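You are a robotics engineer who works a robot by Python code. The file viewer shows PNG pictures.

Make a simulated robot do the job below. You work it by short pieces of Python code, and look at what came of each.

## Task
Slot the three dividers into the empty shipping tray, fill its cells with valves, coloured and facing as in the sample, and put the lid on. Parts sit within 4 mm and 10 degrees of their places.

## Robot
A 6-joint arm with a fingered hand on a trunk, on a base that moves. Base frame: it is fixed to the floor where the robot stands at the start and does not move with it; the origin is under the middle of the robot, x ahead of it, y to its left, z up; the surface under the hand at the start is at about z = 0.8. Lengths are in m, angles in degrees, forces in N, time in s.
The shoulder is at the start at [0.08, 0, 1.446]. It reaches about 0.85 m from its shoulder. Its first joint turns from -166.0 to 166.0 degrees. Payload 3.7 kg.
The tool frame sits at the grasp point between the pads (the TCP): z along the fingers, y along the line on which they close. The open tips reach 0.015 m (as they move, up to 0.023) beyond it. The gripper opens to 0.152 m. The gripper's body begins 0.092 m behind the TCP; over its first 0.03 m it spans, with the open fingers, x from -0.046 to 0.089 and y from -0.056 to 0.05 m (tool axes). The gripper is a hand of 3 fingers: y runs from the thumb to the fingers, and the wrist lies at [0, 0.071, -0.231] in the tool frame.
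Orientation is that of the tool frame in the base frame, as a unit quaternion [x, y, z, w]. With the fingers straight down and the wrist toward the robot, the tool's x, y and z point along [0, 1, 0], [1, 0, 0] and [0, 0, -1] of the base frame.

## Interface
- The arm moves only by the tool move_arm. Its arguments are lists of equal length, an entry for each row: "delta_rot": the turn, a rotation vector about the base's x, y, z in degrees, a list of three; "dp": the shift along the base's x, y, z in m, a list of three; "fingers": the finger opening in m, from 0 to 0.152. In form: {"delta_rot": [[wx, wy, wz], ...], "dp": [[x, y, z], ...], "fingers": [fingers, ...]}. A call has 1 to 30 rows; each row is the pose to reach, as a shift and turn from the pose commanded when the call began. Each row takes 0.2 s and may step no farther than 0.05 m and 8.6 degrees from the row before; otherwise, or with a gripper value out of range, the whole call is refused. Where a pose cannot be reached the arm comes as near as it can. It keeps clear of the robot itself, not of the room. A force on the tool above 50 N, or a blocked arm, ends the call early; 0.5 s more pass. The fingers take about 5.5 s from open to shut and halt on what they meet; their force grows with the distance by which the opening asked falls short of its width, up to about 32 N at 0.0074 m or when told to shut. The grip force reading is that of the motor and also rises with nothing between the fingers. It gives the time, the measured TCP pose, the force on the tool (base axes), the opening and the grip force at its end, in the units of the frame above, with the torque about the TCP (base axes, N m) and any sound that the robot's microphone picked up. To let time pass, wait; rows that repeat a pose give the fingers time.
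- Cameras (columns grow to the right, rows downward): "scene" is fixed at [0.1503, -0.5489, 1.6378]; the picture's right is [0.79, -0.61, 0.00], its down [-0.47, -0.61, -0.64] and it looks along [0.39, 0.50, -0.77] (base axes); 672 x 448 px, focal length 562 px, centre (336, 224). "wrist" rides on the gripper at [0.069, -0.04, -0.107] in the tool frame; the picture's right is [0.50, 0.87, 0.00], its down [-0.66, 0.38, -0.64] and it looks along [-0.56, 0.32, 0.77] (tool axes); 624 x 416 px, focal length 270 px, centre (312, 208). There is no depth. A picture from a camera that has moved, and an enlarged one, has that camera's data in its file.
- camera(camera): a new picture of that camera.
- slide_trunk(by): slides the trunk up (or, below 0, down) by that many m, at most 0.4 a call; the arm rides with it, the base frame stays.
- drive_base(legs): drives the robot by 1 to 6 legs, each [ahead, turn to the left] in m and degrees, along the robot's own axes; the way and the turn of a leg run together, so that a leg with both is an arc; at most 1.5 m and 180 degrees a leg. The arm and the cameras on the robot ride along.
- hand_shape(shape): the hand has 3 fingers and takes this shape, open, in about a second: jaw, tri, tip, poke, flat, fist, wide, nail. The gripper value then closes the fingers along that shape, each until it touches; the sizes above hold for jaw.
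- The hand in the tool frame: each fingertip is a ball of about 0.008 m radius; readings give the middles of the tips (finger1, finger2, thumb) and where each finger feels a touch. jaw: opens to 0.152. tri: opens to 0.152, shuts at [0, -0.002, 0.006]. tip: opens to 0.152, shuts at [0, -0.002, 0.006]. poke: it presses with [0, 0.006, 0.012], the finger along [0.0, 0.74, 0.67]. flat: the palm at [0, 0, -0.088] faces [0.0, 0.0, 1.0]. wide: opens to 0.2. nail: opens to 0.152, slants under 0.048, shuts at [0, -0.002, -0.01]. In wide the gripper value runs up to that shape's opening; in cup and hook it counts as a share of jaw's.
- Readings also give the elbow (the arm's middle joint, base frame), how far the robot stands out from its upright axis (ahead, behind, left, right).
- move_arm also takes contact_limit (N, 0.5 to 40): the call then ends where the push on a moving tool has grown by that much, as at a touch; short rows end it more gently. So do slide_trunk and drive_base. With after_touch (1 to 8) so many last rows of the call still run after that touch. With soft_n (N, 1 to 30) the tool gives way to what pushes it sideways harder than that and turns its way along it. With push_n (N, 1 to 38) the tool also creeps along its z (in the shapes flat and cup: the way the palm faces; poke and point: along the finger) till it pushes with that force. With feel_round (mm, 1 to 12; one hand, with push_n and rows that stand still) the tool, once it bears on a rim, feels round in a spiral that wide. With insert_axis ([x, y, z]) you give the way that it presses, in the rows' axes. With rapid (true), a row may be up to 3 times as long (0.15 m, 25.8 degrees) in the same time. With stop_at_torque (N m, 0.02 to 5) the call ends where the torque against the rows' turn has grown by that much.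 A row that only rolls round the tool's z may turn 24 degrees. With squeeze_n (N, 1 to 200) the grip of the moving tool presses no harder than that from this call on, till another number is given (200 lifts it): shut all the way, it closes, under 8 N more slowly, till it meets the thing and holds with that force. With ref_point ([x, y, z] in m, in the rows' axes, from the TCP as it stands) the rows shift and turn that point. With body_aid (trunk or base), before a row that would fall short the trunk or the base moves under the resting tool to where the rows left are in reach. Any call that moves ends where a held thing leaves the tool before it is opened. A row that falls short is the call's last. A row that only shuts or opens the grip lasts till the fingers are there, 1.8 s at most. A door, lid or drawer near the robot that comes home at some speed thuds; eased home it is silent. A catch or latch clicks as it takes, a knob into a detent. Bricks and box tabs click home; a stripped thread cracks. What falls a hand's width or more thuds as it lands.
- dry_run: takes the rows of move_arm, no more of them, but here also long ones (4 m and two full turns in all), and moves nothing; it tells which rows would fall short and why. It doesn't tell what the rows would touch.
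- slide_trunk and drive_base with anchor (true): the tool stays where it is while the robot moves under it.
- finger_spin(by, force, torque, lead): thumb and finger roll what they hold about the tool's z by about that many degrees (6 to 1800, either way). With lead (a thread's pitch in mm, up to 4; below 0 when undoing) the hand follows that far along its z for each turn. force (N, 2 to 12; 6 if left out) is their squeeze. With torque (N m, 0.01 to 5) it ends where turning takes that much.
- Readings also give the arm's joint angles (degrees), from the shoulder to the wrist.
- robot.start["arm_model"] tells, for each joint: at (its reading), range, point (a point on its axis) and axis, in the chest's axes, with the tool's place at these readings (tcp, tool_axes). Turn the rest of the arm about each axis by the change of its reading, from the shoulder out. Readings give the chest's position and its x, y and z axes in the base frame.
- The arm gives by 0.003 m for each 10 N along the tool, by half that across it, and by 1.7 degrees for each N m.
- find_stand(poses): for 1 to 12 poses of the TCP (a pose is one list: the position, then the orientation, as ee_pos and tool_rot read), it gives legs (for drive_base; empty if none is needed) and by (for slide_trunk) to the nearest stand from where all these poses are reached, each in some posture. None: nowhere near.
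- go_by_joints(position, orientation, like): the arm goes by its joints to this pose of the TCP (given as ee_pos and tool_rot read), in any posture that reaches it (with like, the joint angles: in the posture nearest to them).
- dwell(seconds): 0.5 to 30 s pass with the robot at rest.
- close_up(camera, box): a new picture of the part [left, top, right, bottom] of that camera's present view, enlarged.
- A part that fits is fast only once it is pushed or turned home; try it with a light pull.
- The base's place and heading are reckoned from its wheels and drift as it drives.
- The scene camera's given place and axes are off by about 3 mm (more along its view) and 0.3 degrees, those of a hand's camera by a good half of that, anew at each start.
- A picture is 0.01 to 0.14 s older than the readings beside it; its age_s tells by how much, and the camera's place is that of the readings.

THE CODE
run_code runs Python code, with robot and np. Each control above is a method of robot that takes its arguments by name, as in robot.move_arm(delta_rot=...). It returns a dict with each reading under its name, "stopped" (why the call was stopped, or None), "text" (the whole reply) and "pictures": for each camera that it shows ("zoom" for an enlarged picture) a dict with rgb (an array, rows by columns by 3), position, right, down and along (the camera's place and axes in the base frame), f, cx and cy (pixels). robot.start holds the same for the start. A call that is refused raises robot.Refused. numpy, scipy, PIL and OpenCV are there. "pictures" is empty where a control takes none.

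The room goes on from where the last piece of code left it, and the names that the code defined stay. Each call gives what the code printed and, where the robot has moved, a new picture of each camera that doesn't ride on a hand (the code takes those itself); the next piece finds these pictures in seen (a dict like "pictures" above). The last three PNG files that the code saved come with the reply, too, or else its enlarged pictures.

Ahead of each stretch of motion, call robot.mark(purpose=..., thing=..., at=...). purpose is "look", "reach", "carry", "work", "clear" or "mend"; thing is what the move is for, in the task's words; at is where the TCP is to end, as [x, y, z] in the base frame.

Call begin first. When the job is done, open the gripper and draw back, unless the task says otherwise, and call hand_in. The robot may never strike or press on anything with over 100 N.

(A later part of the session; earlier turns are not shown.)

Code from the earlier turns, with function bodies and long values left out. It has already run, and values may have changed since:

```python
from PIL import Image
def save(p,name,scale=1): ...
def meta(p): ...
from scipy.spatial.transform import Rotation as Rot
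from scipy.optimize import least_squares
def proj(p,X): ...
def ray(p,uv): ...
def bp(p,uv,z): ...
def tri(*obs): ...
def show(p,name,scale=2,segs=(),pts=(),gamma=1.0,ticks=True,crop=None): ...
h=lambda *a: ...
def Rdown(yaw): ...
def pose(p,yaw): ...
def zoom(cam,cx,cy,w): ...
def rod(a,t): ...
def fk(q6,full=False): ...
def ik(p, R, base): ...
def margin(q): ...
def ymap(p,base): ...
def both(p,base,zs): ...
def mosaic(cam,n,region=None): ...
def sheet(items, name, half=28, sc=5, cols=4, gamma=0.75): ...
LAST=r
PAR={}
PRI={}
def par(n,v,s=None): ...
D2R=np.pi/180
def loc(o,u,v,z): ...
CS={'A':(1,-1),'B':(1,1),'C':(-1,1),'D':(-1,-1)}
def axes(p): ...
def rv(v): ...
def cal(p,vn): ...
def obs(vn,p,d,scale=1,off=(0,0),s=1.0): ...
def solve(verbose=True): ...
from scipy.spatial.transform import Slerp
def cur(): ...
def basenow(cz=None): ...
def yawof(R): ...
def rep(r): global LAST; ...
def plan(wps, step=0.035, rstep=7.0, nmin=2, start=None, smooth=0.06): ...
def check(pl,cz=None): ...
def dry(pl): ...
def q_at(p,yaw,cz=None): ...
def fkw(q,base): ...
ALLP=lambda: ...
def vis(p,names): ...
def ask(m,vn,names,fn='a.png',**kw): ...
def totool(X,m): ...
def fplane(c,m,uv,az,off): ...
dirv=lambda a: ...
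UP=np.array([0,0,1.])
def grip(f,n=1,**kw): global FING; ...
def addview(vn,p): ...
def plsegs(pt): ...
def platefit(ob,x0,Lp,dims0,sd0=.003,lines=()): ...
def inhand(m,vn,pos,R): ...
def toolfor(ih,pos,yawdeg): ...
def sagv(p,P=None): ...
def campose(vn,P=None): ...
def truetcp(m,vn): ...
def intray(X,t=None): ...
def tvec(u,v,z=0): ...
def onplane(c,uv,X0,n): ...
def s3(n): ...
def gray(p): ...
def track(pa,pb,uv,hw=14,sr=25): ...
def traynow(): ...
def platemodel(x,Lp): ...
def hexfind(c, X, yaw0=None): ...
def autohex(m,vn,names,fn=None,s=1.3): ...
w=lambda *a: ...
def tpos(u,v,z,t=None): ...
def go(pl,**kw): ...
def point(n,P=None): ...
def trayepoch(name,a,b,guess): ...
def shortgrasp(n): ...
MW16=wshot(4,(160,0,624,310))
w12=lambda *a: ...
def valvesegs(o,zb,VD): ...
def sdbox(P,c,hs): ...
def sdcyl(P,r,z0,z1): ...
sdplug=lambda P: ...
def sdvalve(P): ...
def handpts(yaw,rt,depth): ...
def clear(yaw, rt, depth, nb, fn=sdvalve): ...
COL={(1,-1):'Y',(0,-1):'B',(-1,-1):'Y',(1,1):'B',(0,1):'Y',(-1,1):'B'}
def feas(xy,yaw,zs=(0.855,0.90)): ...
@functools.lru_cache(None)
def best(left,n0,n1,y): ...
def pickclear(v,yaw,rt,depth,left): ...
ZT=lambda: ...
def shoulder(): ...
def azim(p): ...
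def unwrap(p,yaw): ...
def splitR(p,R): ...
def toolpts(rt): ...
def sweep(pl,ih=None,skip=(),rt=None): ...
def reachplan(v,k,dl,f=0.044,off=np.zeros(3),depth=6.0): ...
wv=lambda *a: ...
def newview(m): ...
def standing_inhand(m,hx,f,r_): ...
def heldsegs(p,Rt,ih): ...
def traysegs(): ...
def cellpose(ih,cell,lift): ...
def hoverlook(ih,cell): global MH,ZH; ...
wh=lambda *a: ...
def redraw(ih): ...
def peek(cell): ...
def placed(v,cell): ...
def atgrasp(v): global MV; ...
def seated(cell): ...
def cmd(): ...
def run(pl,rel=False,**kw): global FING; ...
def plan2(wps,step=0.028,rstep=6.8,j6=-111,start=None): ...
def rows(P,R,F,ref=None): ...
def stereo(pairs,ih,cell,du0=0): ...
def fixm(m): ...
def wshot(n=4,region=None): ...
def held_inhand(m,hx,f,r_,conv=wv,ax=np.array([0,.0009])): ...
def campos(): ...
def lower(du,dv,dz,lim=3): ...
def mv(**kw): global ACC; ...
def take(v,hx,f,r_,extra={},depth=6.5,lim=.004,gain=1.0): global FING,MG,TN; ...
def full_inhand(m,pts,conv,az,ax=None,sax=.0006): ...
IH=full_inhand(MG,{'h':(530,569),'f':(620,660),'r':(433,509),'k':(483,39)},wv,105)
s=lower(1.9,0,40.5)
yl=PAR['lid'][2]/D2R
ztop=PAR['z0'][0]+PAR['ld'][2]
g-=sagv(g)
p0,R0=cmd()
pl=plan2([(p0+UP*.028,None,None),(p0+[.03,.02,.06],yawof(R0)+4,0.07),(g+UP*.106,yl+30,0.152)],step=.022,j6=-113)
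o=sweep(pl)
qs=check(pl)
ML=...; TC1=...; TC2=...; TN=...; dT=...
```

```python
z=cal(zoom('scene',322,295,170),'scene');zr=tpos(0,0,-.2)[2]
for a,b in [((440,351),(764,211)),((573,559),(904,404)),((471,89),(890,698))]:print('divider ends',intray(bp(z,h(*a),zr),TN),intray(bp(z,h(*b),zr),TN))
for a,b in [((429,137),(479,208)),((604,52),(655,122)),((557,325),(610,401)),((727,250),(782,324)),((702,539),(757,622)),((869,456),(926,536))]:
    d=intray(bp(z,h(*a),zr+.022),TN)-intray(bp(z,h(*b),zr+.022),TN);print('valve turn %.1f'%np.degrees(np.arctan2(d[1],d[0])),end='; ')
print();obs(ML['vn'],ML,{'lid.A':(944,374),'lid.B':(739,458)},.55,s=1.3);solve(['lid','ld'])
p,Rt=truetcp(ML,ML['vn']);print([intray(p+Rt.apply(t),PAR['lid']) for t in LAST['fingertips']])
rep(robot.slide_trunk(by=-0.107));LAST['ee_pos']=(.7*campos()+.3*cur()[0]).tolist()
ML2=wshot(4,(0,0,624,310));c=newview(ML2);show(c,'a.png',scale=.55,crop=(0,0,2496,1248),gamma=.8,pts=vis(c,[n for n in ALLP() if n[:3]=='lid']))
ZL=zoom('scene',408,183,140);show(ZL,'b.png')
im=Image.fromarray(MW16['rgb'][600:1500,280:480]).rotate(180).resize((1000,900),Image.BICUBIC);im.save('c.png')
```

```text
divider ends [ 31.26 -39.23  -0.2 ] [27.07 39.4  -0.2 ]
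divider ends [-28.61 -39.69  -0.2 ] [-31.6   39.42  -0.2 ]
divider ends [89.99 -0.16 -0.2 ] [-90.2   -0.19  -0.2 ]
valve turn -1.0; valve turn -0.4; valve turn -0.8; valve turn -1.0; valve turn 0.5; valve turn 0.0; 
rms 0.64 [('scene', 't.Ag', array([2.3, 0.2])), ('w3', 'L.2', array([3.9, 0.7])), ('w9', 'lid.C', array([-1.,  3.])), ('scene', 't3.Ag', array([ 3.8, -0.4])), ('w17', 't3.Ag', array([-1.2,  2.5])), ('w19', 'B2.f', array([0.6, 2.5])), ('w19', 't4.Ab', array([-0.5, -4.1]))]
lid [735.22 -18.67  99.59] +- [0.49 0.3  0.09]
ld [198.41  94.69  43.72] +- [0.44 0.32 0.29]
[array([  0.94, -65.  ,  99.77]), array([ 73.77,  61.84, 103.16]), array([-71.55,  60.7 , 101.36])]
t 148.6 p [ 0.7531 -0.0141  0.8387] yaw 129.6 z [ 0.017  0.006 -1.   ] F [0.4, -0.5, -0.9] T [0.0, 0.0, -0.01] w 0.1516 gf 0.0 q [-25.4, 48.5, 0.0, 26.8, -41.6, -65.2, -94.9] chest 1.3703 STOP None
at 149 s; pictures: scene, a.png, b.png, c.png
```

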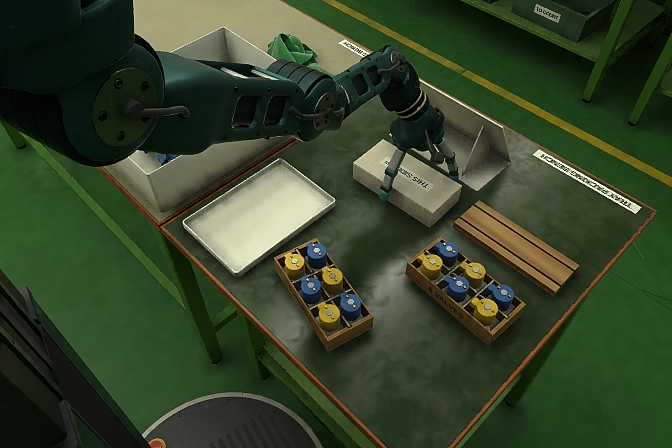

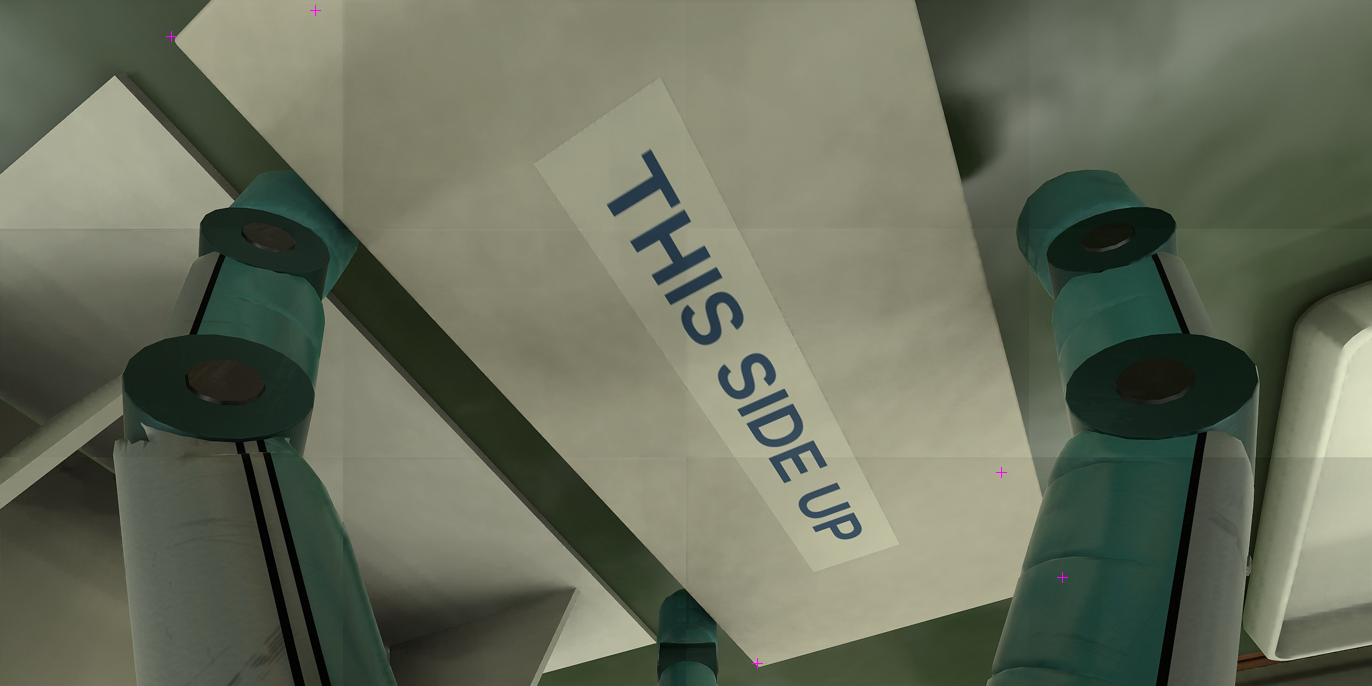

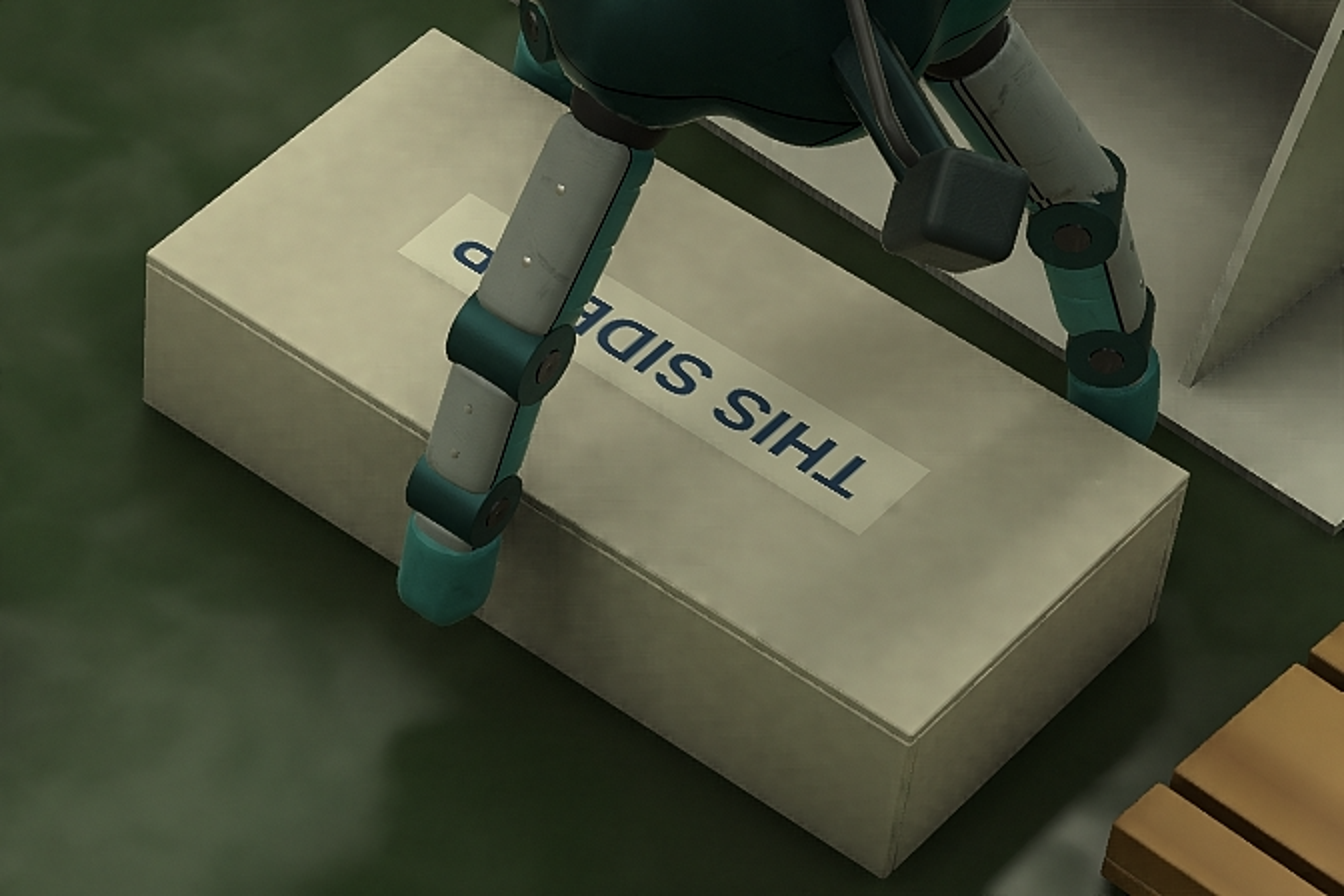

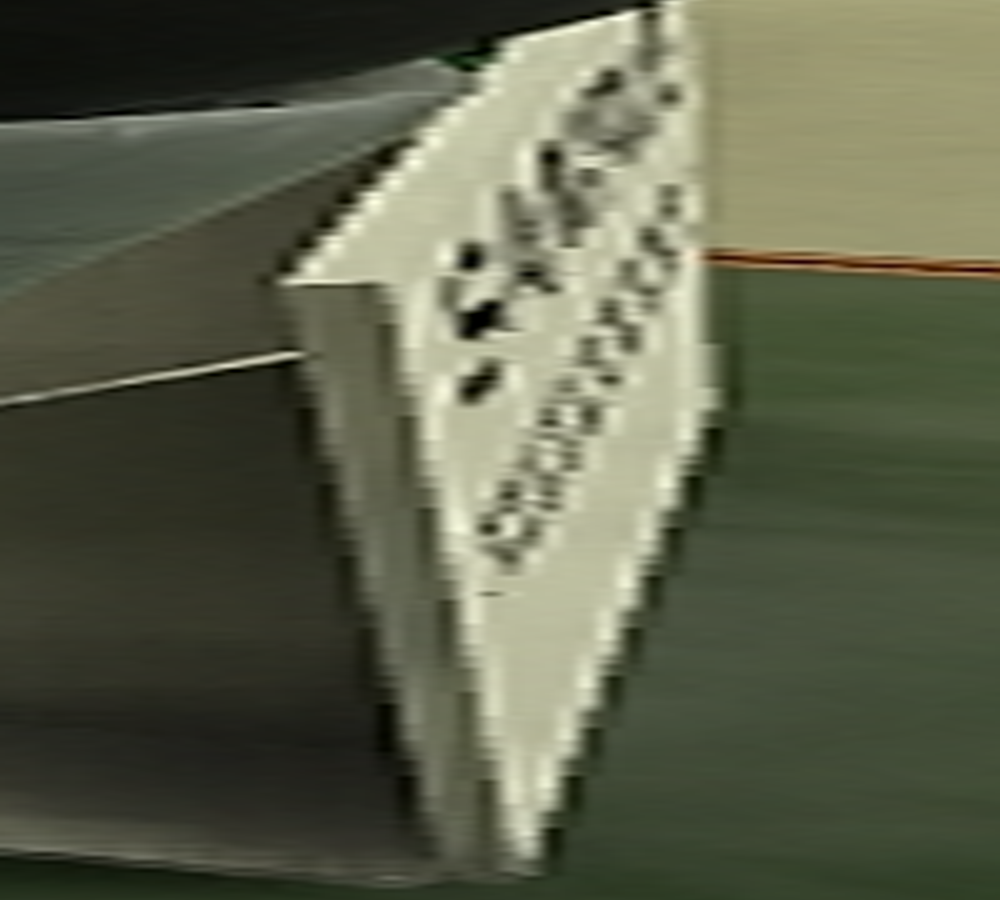

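```python
print(LAST['text'])
sc=robot.camera(camera='scene')['pictures']['scene']
show(sc,'a.png',2)
w=robot.camera(camera='wrist')['pictures']['wrist']
show(w,'b.png',2)
```

```text
time_s: 148.6
ee_pos: [0.7531, -0.0141, 0.8387]
tool_rot: [-0.339, 0.941, 0.0, 0.009]
wrist_force: [0.4, -0.5, -0.9]
torque: [0.0, 0.0, -0.01]
grip_width: 0.1516
gripper_force: 0.0
shape: jaw
fingertips: [[0.0725, 0.0423, 0.006], [-0.0738, 0.0418, 0.0053], [0.0, -0.0834, 0.0065]]
joint angles: [-25.4, 48.5, 0.0, 26.8, -41.6, -65.2, -94.9]
elbow: [0.473, -0.0435, 1.1671]
trunk travel left (down, up): [-0.73, 0.11]
robot x, y, heading: [0.1349, -0.1256, -5.8]
stands out: [0.679, 0.268, 0.304, 0.304]
chest position: [0.1308, -0.1277, 1.3703]
chest axes: [[0.9949, -0.1012, 0.0002], [0.1012, 0.9949, 0.0], [-0.0002, 0.0, 1.0]]
at 149 s; pictures: a.png, b.png
```

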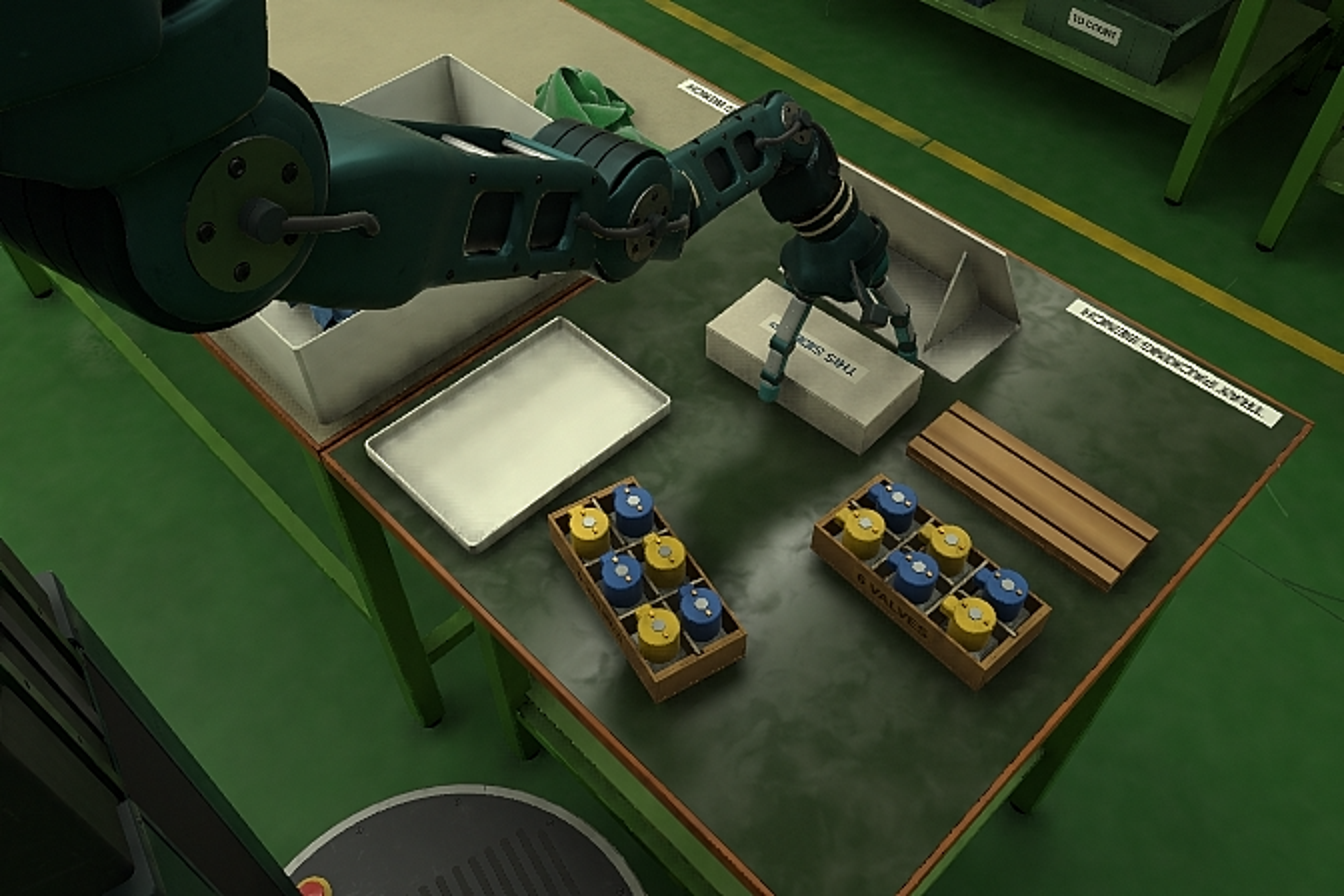

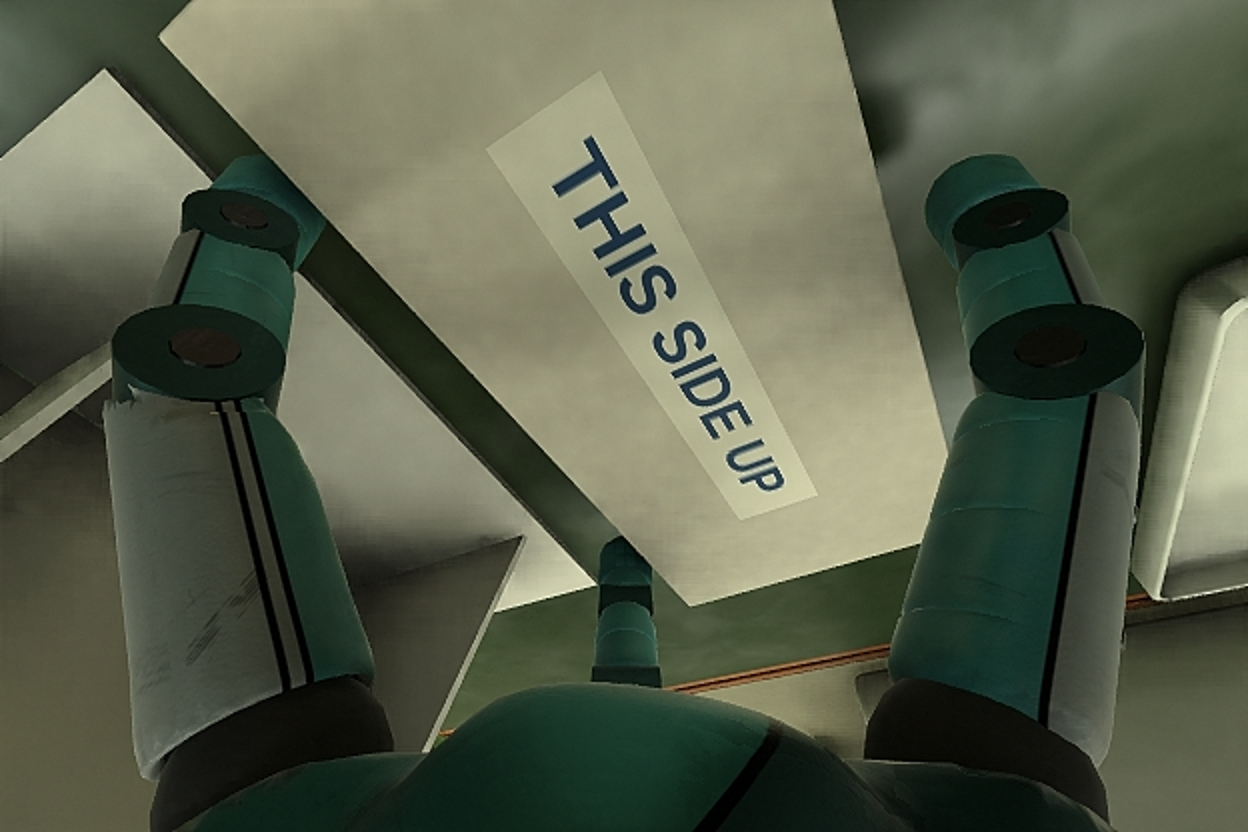

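```python
r=grip(0.0,squeeze_n=12)
print(r['text'])
w=robot.camera(camera='wrist')['pictures']['wrist']
show(w,'b.png',2)
z=zoom('scene',408,180,150);show(z,'a.png',2)
```

```text
t 150.9 p [ 0.7533 -0.0141  0.8382] yaw 129.6 z [ 0.018  0.009 -1.   ] F [0.6, -0.2, -0.4] T [-0.02, -0.01, 0.02] w 0.1221 gf 11.5 q [-25.4, 48.5, 0.0, 26.7, -41.7, -65.1, -94.8] chest 1.3704 STOP None
  > mean force: [0.03, -0.02, 0.2]
  > touch: [[0.0583, 0.0335, 0.0066], [-0.0508, 0.0354, 0.0069], [0.0049, -0.0614, 0.0044]]
  > joints allow a turn about the tool's z of: [0.0, -50.0]
tips [[0.0643, 0.0374, 0.006], [-0.0559, 0.0321, 0.0072], [0.0007, -0.0639, 0.0062]]
time_s: 150.9
ee_pos: [0.7533, -0.0141, 0.8382]
tool_rot: [-0.339, 0.941, 0.001, 0.01]
wrist_force: [0.6, -0.2, -0.4]
mean force: [0.03, -0.02, 0.2]
torque: [-0.02, -0.01, 0.02]
grip_width: 0.1221
gripper_force: 11.5
shape: jaw
fingertips: [[0.0643, 0.0374, 0.006], [-0.0559, 0.0321, 0.0072], [0.0007, -0.0639, 0.0062]]
touch: [[0.0583, 0.0335, 0.0066], [-0.0508, 0.0354, 0.0069], [0.0049, -0.0614, 0.0044]]
joint angles: [-25.4, 48.5, 0.0, 26.7, -41.7, -65.1, -94.8]
elbow: [0.473, -0.0435, 1.1671]
joints allow a turn about the tool's z of: [0.0, -50.0]
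trunk travel left (down, up): [-0.73, 0.11]
robot x, y, heading: [0.1349, -0.1256, -5.8]
stands out: [0.673, 0.268, 0.304, 0.304]
chest position: [0.1311, -0.1276, 1.3704]
chest axes: [[0.9949, -0.1012, -0.0001], [0.1012, 0.9949, -0.0001], [0.0001, 0.0, 1.0]]
at 151 s; pictures: scene, b.png, a.png
```

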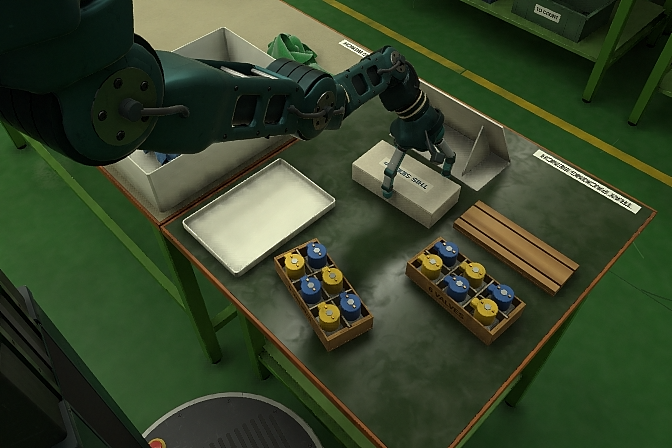

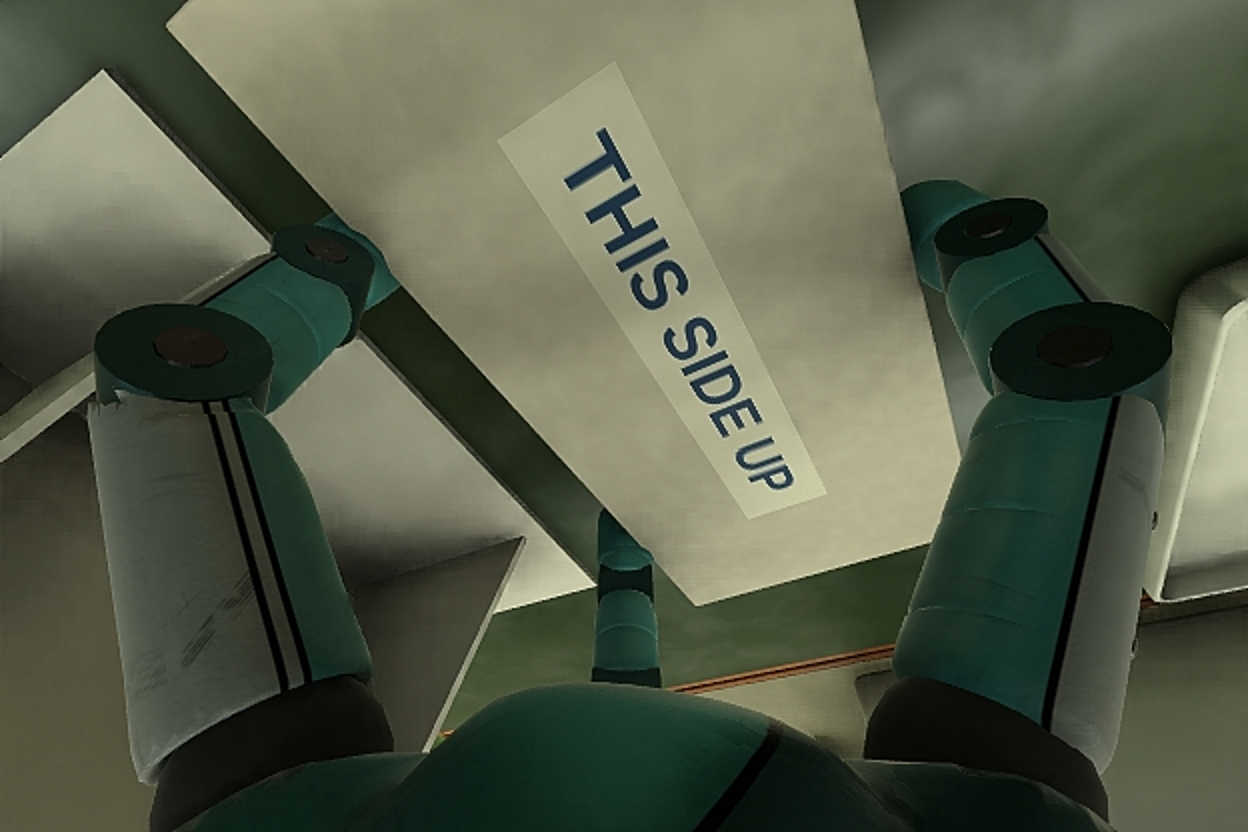

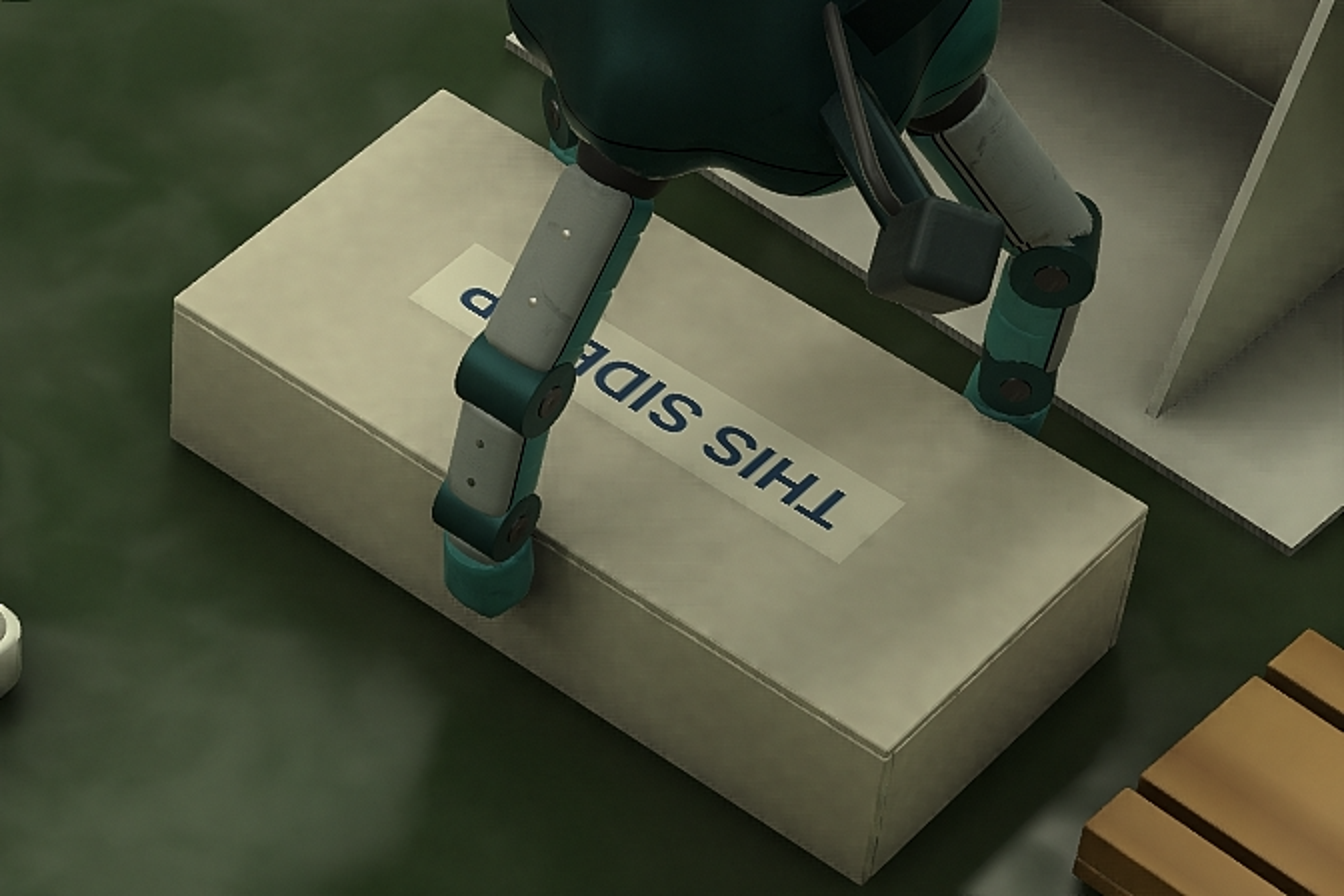

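```python
ZG=z
MG=wshot(4);cG=newview(MG)
print('touch',LAST.get('touch'))
pT=tpos(0,0,0)
robot.mark(purpose='carry',thing='lid',at=[float(pT[0]+0.02),float(pT[1]),0.857])
r=rep(robot.slide_trunk(by=0.075))
LAST['ee_pos']=(.7*campos()+.3*cur()[0]).tolist()
print(r['fingertips'],cur()[0])
MH=wshot(4);cH=newview(MH)
show(MG,'a.png',.55);show(MH,'b.png',.55)
cs=cal(robot.camera(camera='scene')['pictures']['scene'],'scene')
uv=proj(cs,loc(PAR['lid'],0,0,0.8225+.075));ZH=zoom('scene',uv[0],uv[1],156);show(ZH,'c.png',2)
```

```text
touch [[0.0583, 0.0335, 0.0066], [-0.0508, 0.0354, 0.0069], [0.0049, -0.0614, 0.0044]]
t 152.4 p [ 0.7522 -0.0141  0.9135] yaw 129.5 z [ 0.017  0.006 -1.   ] F [0.2, 0.4, -0.1] T [0.02, 0.02, 0.01] w 0.1194 gf 11.9 q [-25.4, 48.4, 0.0, 26.8, -41.7, -65.2, -94.8] chest 1.4451 STOP None
  > touch: [[0.0596, 0.0345, 0.0058], [-0.0494, 0.0339, 0.0067], [0.0051, -0.0595, 0.0029]]
[[0.0643, 0.0374, 0.006], [-0.0542, 0.0321, 0.0068], [0.0001, -0.0635, 0.0071]] [ 0.7535 -0.0151  0.9129]
at 152 s; pictures: scene, a.png, b.png, c.png
```

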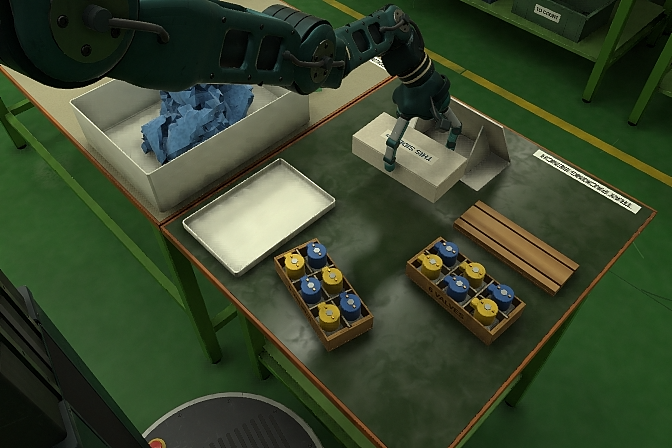

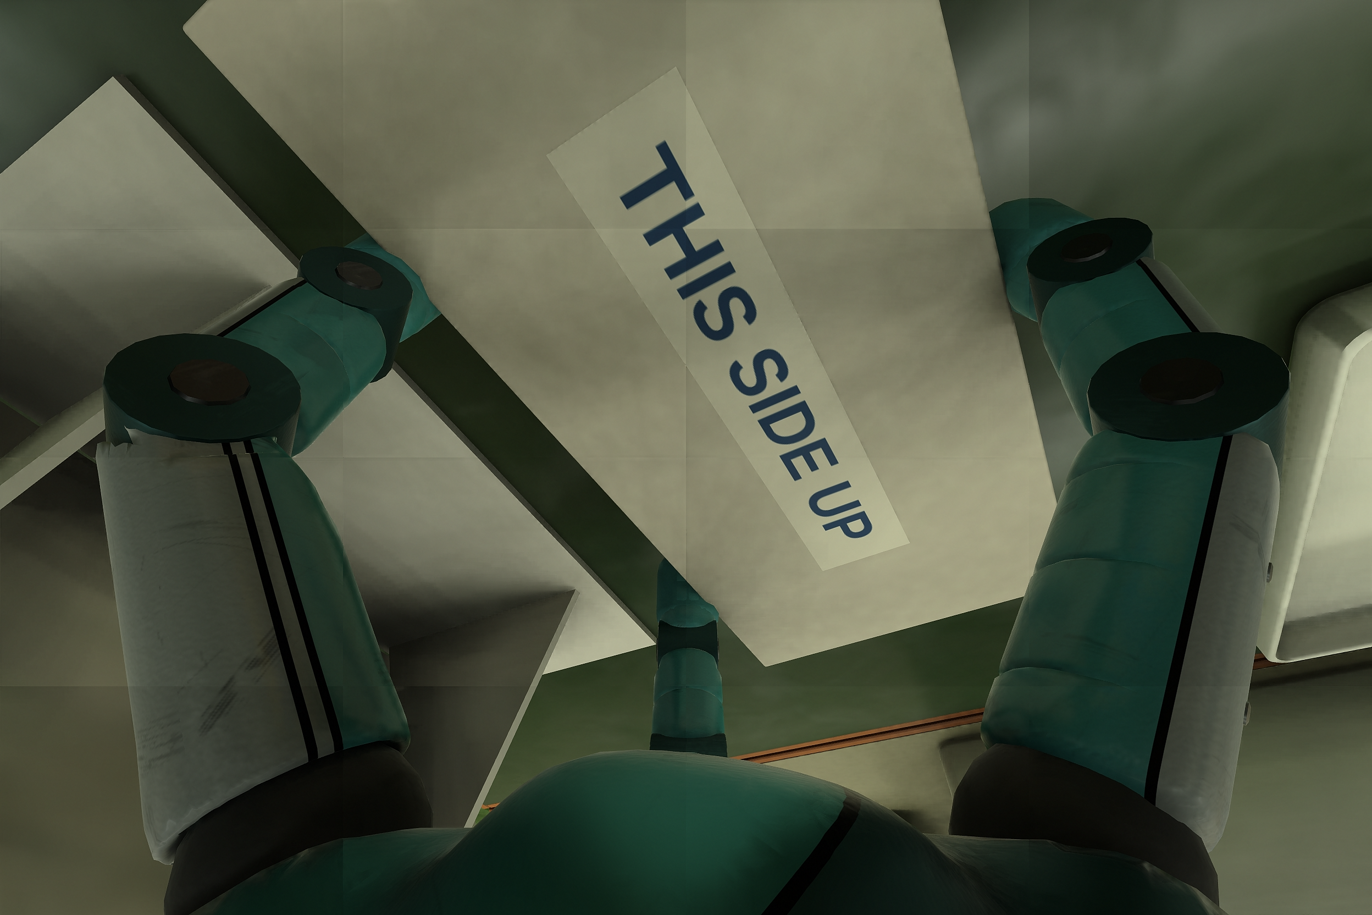

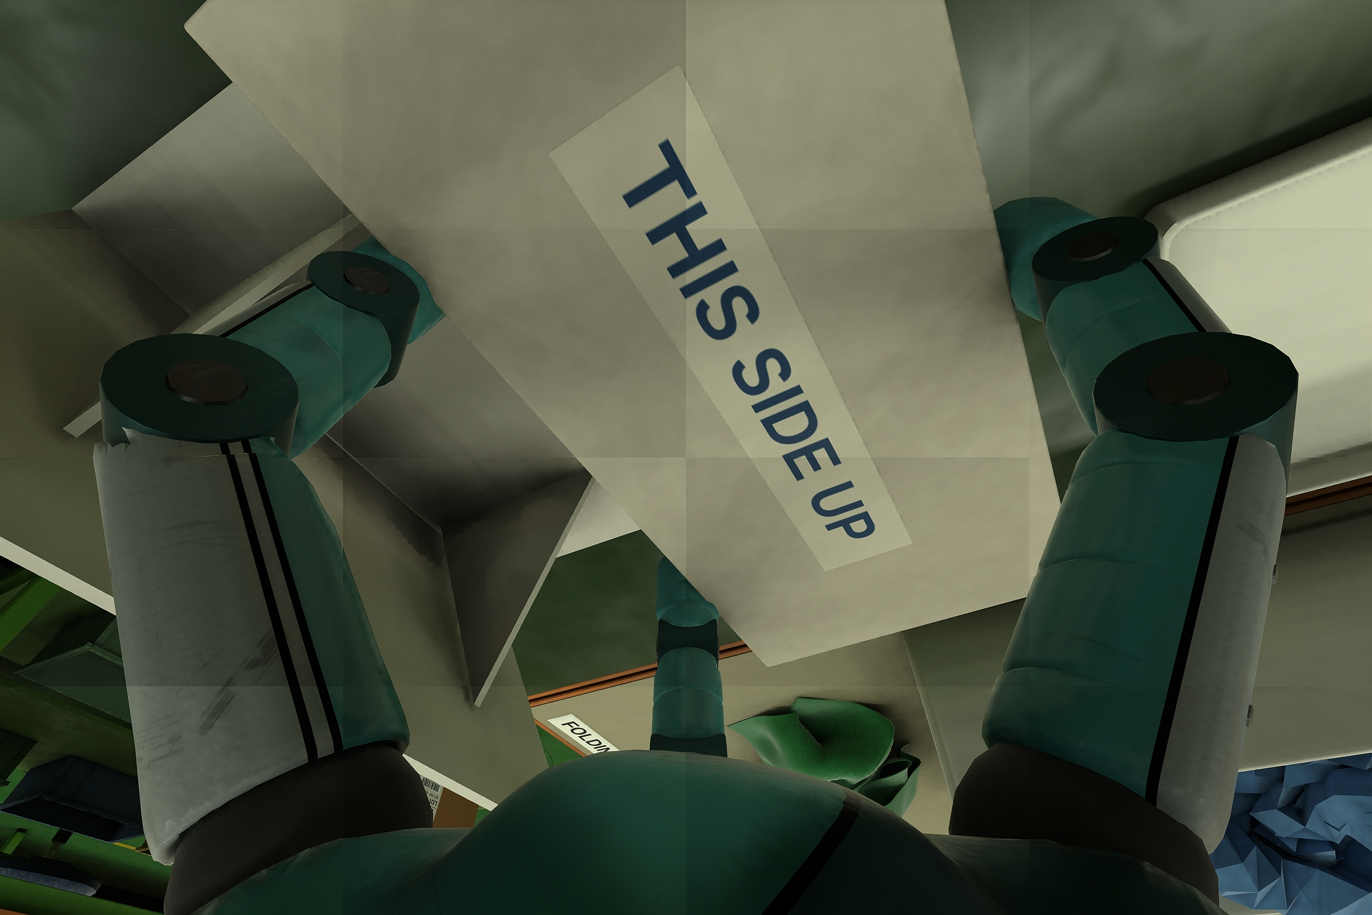

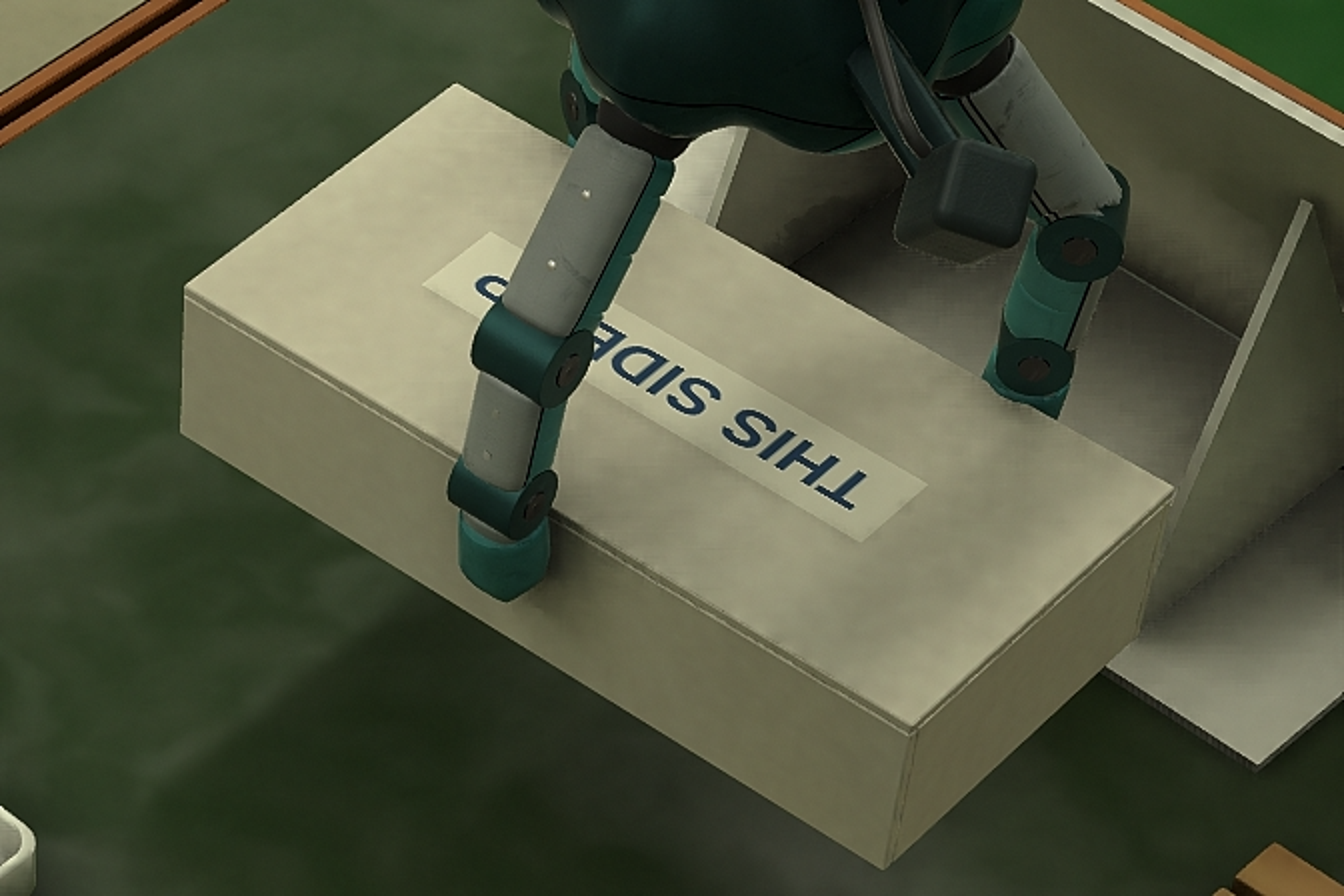

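```python
Ld,Wd,Hd=PAR['ld'];z0=PAR['z0'][0]
def lidpt(k,dims=None):
    L,W,H=PAR['ld'] if dims is None else dims
    a,b=CS[k[0]];return np.array([a*L/2,-b*W/2,-H if k[1:]=='b' else 0])
def fitlid(views,x0,prior=None,verbose=True):
    # x: top centre xyz, tilt rx, ry (base), yaw
    def Rof(x):return rv([x[3],x[4],0])@rv([0,0,x[5]])
    def res(x):
        out=[]
        for c,D,scale,s in views:
            for k,uv in D.items():
                out+=list((proj(c,x[:3]+Rof(x)@(LAB[k] if k in LAB else lidpt(k)))-np.array(uv)/scale)/s)
        if prior is not None:out+=list((x-x0)/prior)
        return np.array(out)
    s=least_squares(res,x0,x_scale=.001);sd=np.sqrt(np.diag(np.linalg.inv(s.jac.T@s.jac)))
    if verbose:print('pos',(s.x[:3]*1000).round(1),'ang',(s.x[3:]/D2R).round(2),'sd',(sd[:3]*1000).round(2),(sd[3:]/D2R).round(2),'res',s.fun.round(1))
    return s.x,Rof(s.x)
LAB={}
DG=dict(A=(174,298),B=(442,89),C=(1147,507),D=(890,752),Ab=(170,437),Db=(862,885),Cb=(1114,646))
DH=dict(A=(184,287),B=(455,83),C=(1173,487),D=(912,729),Ab=(180,432),Db=(885,869),Cb=(1140,637))
x0=np.array([*PAR['lid'][:2],z0+Hd,0,0,PAR['lid'][2]])
xG,RG=fitlid([(cal(ZG,'scene'),DG,2,1)],x0,np.array([.1,.1,1e-5,1e-5,1e-5,1]))
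for k,uv in zip('pqrs',[(408,297),(474,243),(907,504),(840,564)]):
    LAB[k]=RG.T@(bp(cal(ZG,'scene'),h(*uv),xG[2])-xG[:3]);print(k,LAB[k]*1000)
DH.update(dict(zip('pqrs',[(421,285),(490,232),(928,485),(863,543)])))
WG=dict(C=(181,30),B=(765,667),r=(546,155),s=(677,66),p=(910,544),q=(822,571))
WH=dict(C=(183,27),B=(767,667),r=(549,153),s=(680,64),p=(912,544),q=(825,571))
print('wrist only');xwG,_=fitlid([(cG,WG,.55,2)],xG);xwH,_=fitlid([(cH,WH,.55,2)],xG+[0,0,.075,0,0,0])
print('scene free');fitlid([(cal(ZG,'scene'),DG,2,1)],xG);fitlid([(cal(ZH,'scene'),DH,2,1)],xG)
dz=xwH[2]-xwG[2];print(dz)
xH,RH=fitlid([(cal(ZH,'scene'),DH,2,1)],xG+[0,0,dz,0,0,0],np.array([.1,.1,3e-4,.005,.005,1]))
print(MG['tcp'],MH['tcp'],truetcp(MH,MH['vn'])[0],sagv(MH['tcp']),sagv(tpos(0,0,70)))
dT,TC1,TC2=traynow();TN=PAR['t']+dT;print(TN,PAR['t5'])
```

```text
pos [732.5 -19.1 844.3] ang [-0.    0.   99.43] sd [0.21 0.2  0.01] [0.   0.   0.11] res [-0.8  0.8  0.1 -0.2  1.4  0.3 -1.3  0.8 -0.5 -0.8 -0.2  0.5  1.4 -1.9 -0.  -0.  -0.  -0.   0.  -0. ]
p [60.6866 11.0531 -0.    ]
q [ 60.8237 -12.3859   0.    ]
r [-59.8933 -12.8532   0.    ]
s [-59.8119  11.0771  -0.    ]
wrist only
pos [732.  -18.6 845.5] ang [ 0.15 -0.4  99.49] sd [0.11 0.1  0.27] [0.17 0.43 0.08] res [ 0.2 -3.4  2.1  0.6  0.3  1.3 -2.   2.9 -1.1 -1.3  2.3 -0.3]
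pos [731.4 -20.  919.4] ang [ 0.08 -0.22 99.52] sd [0.11 0.1  0.27] [0.17 0.43 0.08] res [ 0.3 -3.1  1.9  0.6 -0.   1.3 -1.7  2.6 -0.5 -1.3  1.6 -0.3]
scene free
pos [734.4 -17.6 841.7] ang [ 0.1   0.61 99.66] sd [1.2  1.02 1.66] [0.24 0.28 0.18] res [ 0.1  0.4 -0.1  0.9  0.8  0.9 -0.3 -0.1 -0.5 -0.9 -0.2 -0.1  0.1 -1.1]
pos [732.2 -18.3 917.5] ang [ 0.07  0.27 99.57] sd [1.11 0.97 1.4 ] [0.21 0.26 0.17] res [-0.1 -0.1  0.2  0.5  1.   1.1  0.1 -0.6 -0.2 -0.2 -0.7  0.6 -0.3 -1.9  0.6 -0.2 -0.7  0.3  0.6  0.2 -0.5  0.2]
0.07389940480936097
pos [731.7 -18.8 918.1] ang [ 0.02  0.15 99.51] sd [0.29 0.26 0.29] [0.15 0.19 0.13] res [-0.3 -0.   0.3  0.3  1.2  0.9 -0.1 -0.5 -0.3 -0.1 -0.7  0.7  0.  -2.   0.5 -0.2 -0.7  0.3  0.6  0.1 -0.6  0.2 -0.   0.  -0.1  0.1  0.5  0. ]
[ 0.754  -0.0142  0.8391] [ 0.754  -0.0155  0.9127] [ 0.7542 -0.0156  0.9129] [ 0.0001 -0.0001  0.0002] [-0.  0.  0.]
A [ 2.39 -0.09] 1.0; B [ 2.41 -0.01] 0.98; C [2.43 0.01] 0.9; D [ 2.42 -0.14] 0.98; Db [2.47 0.  ] 0.93; Cb [ 2.5  -0.06] 0.93; 
tray shift [ 2.43 -0.05] 0.02
[ 0.4476 -0.1217  1.4464] [ 0.4477 -0.1217  1.4455]
at 152 s; pictures: 829_zoom.png, 830_zoom.png
```

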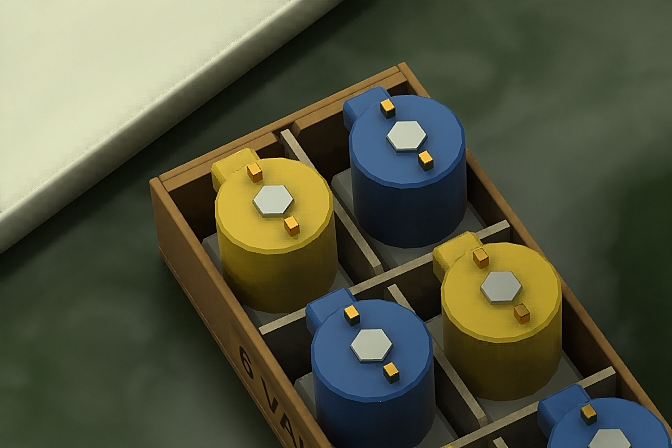

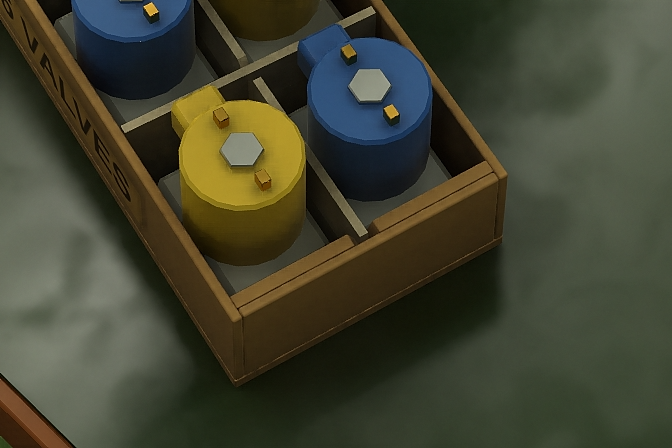

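```python
posH=np.array([.7316,-.0192,.9182]);RHm=rv([0,0.12*D2R,0])@rv([0,0,99.5*D2R])
IHL=inhand(MH,MH['vn'],posH,RHm);print(IHL[0])
ty=TN[2]/D2R
pA,RA=toolfor(IHL,tpos(0,0,Hd*1000+38),ty)
pB,RB=toolfor(IHL,tpos(0,0,Hd*1000+7),ty)
print(pA,pB,yawof(RB),RB.apply([0,0,1]),cmd()[0],cur()[0])
pl=plan2([(pA,RA,None),(pB,RB,None)],step=0.02)
print(np.c_[pl[0],pl[2]].round(4));check(pl)
low=[min((p+R.apply(IHL[0]+IHL[1].apply(lidpt(k))))[2] for k in('Ab','Bb','Cb','Db')) for p,R in zip(pl[0],pl[1])];print(np.round(low,4))
```

```text
[ 0.0196  0.0116 -0.0057]
[ 0.4702 -0.1247  0.9147] [ 0.4702 -0.1247  0.8837] 112.97455199915956 [ 0.0204  0.0014 -0.9998] [ 0.7538 -0.0153  0.9129] [ 0.7535 -0.0151  0.9129]
lean max 0.0
[[ 0.7476 -0.0177  0.913   0.    ]
 [ 0.7354 -0.0224  0.9131  0.    ]
 [ 0.717  -0.0295  0.9133  0.    ]
 [ 0.6986 -0.0366  0.9134  0.    ]
 [ 0.6802 -0.0437  0.9136  0.    ]
 [ 0.6619 -0.0507  0.9137  0.    ]
 [ 0.6435 -0.0578  0.9139  0.    ]
 [ 0.6251 -0.0649  0.914   0.    ]
 [ 0.6067 -0.072   0.9141  0.    ]
 [ 0.5883 -0.0791  0.9142  0.    ]
 [ 0.57   -0.0862  0.9143  0.    ]
 [ 0.5516 -0.0933  0.9144  0.    ]
 [ 0.5332 -0.1004  0.9145  0.    ]
 [ 0.5148 -0.1075  0.9146  0.    ]
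 [ 0.4964 -0.1146  0.9146  0.    ]
 [ 0.4781 -0.1217  0.9147  0.    ]
 [ 0.4702 -0.1247  0.9034  0.    ]
 [ 0.4702 -0.1247  0.8902  0.    ]
 [ 0.4702 -0.1247  0.8837  0.    ]]
rows 19 min [ -25.  -10.   33.  -41.  -99. -106.] max [-25.  45. 115. -39. -68. -97.] maxstep [ 0.  5. 10.  1.  4.  3.] end [-25. -10. 110. -40. -94. -99.]
[0.8744 0.8745 0.8747 0.8748 0.875  0.8751 0.8753 0.8754 0.8755 0.8757 0.8758 0.8759 0.876  0.876  0.8761 0.8762 0.8649 0.8517 0.8452]
at 152 s; pictures: none, as the robot has not moved
```

```python
p0,R0=cmd()
w_=np.r_[.25,.5,.75,np.ones(11),.85,.7,.5,.35,.2,.08,0,0,0,0,0];s_=np.minimum(np.cumsum(w_)/w_.sum(),1)
dz_=np.r_[np.zeros(17),1,2.5,4,5.5,6,5.5,4,2];dz_=np.cumsum(dz_)/dz_.sum()
P=p0+s_[:,None]*(pA-p0)+dz_[:,None]*(pB-pA)
pl=(P,Slerp([0,1],Rot.concatenate([R0,RB]))(s_),np.zeros(len(P)))
print(P[-10:].round(4))
robot.mark(purpose='carry',thing='lid',at=[float(pB[0]),float(pB[1]),0.857])
r=go(pl)
print(r['fingertips'])
MJ=wshot(4);cJ=newview(MJ)
ZJ1=zoom('scene',305,255,112);ZJ2=zoom('scene',345,316,112)
show(ZJ1,'a.png',2);show(ZJ2,'b.png',2);show(MJ,'c.png',.55)
```

```text
[[ 0.4913 -0.1165  0.9145]
 [ 0.482  -0.1201  0.9146]
 [ 0.4755 -0.1227  0.9136]
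 [ 0.4717 -0.1241  0.9111]
 [ 0.4702 -0.1247  0.907 ]
 [ 0.4702 -0.1247  0.9015]
 [ 0.4702 -0.1247  0.8954]
 [ 0.4702 -0.1247  0.8898]
 [ 0.4702 -0.1247  0.8857]
 [ 0.4702 -0.1247  0.8837]]
rows 25 min [ -25.  -10.   32.  -41.  -99. -106.] max [-25.  46. 115. -39. -67. -96.] maxstep [0. 5. 9. 1. 4. 2.] end [-25. -10. 110. -40. -94. -99.]
t 157.9 p [ 0.4691 -0.1253  0.8851] yaw 113.1 z [ 0.022  0.002 -1.   ] F [-0.4, -0.5, -0.5] T [0.03, 0.04, 0.0] w 0.1195 gf 11.3 q [-24.9, -10.2, 0.0, 110.7, -40.3, -94.5, -98.9] chest 1.4451 STOP None
  > touch: [[0.0604, 0.0341, 0.0065], [-0.0494, 0.0353, 0.0073], [0.005, -0.0606, 0.0026]]
  > joints allow a turn about the tool's z of: [30.0, -60.0]
[[0.0643, 0.0374, 0.006], [-0.0542, 0.0321, 0.0068], [-0.0004, -0.0645, 0.0071]]
at 158 s; pictures: scene, a.png, b.png, c.png
```

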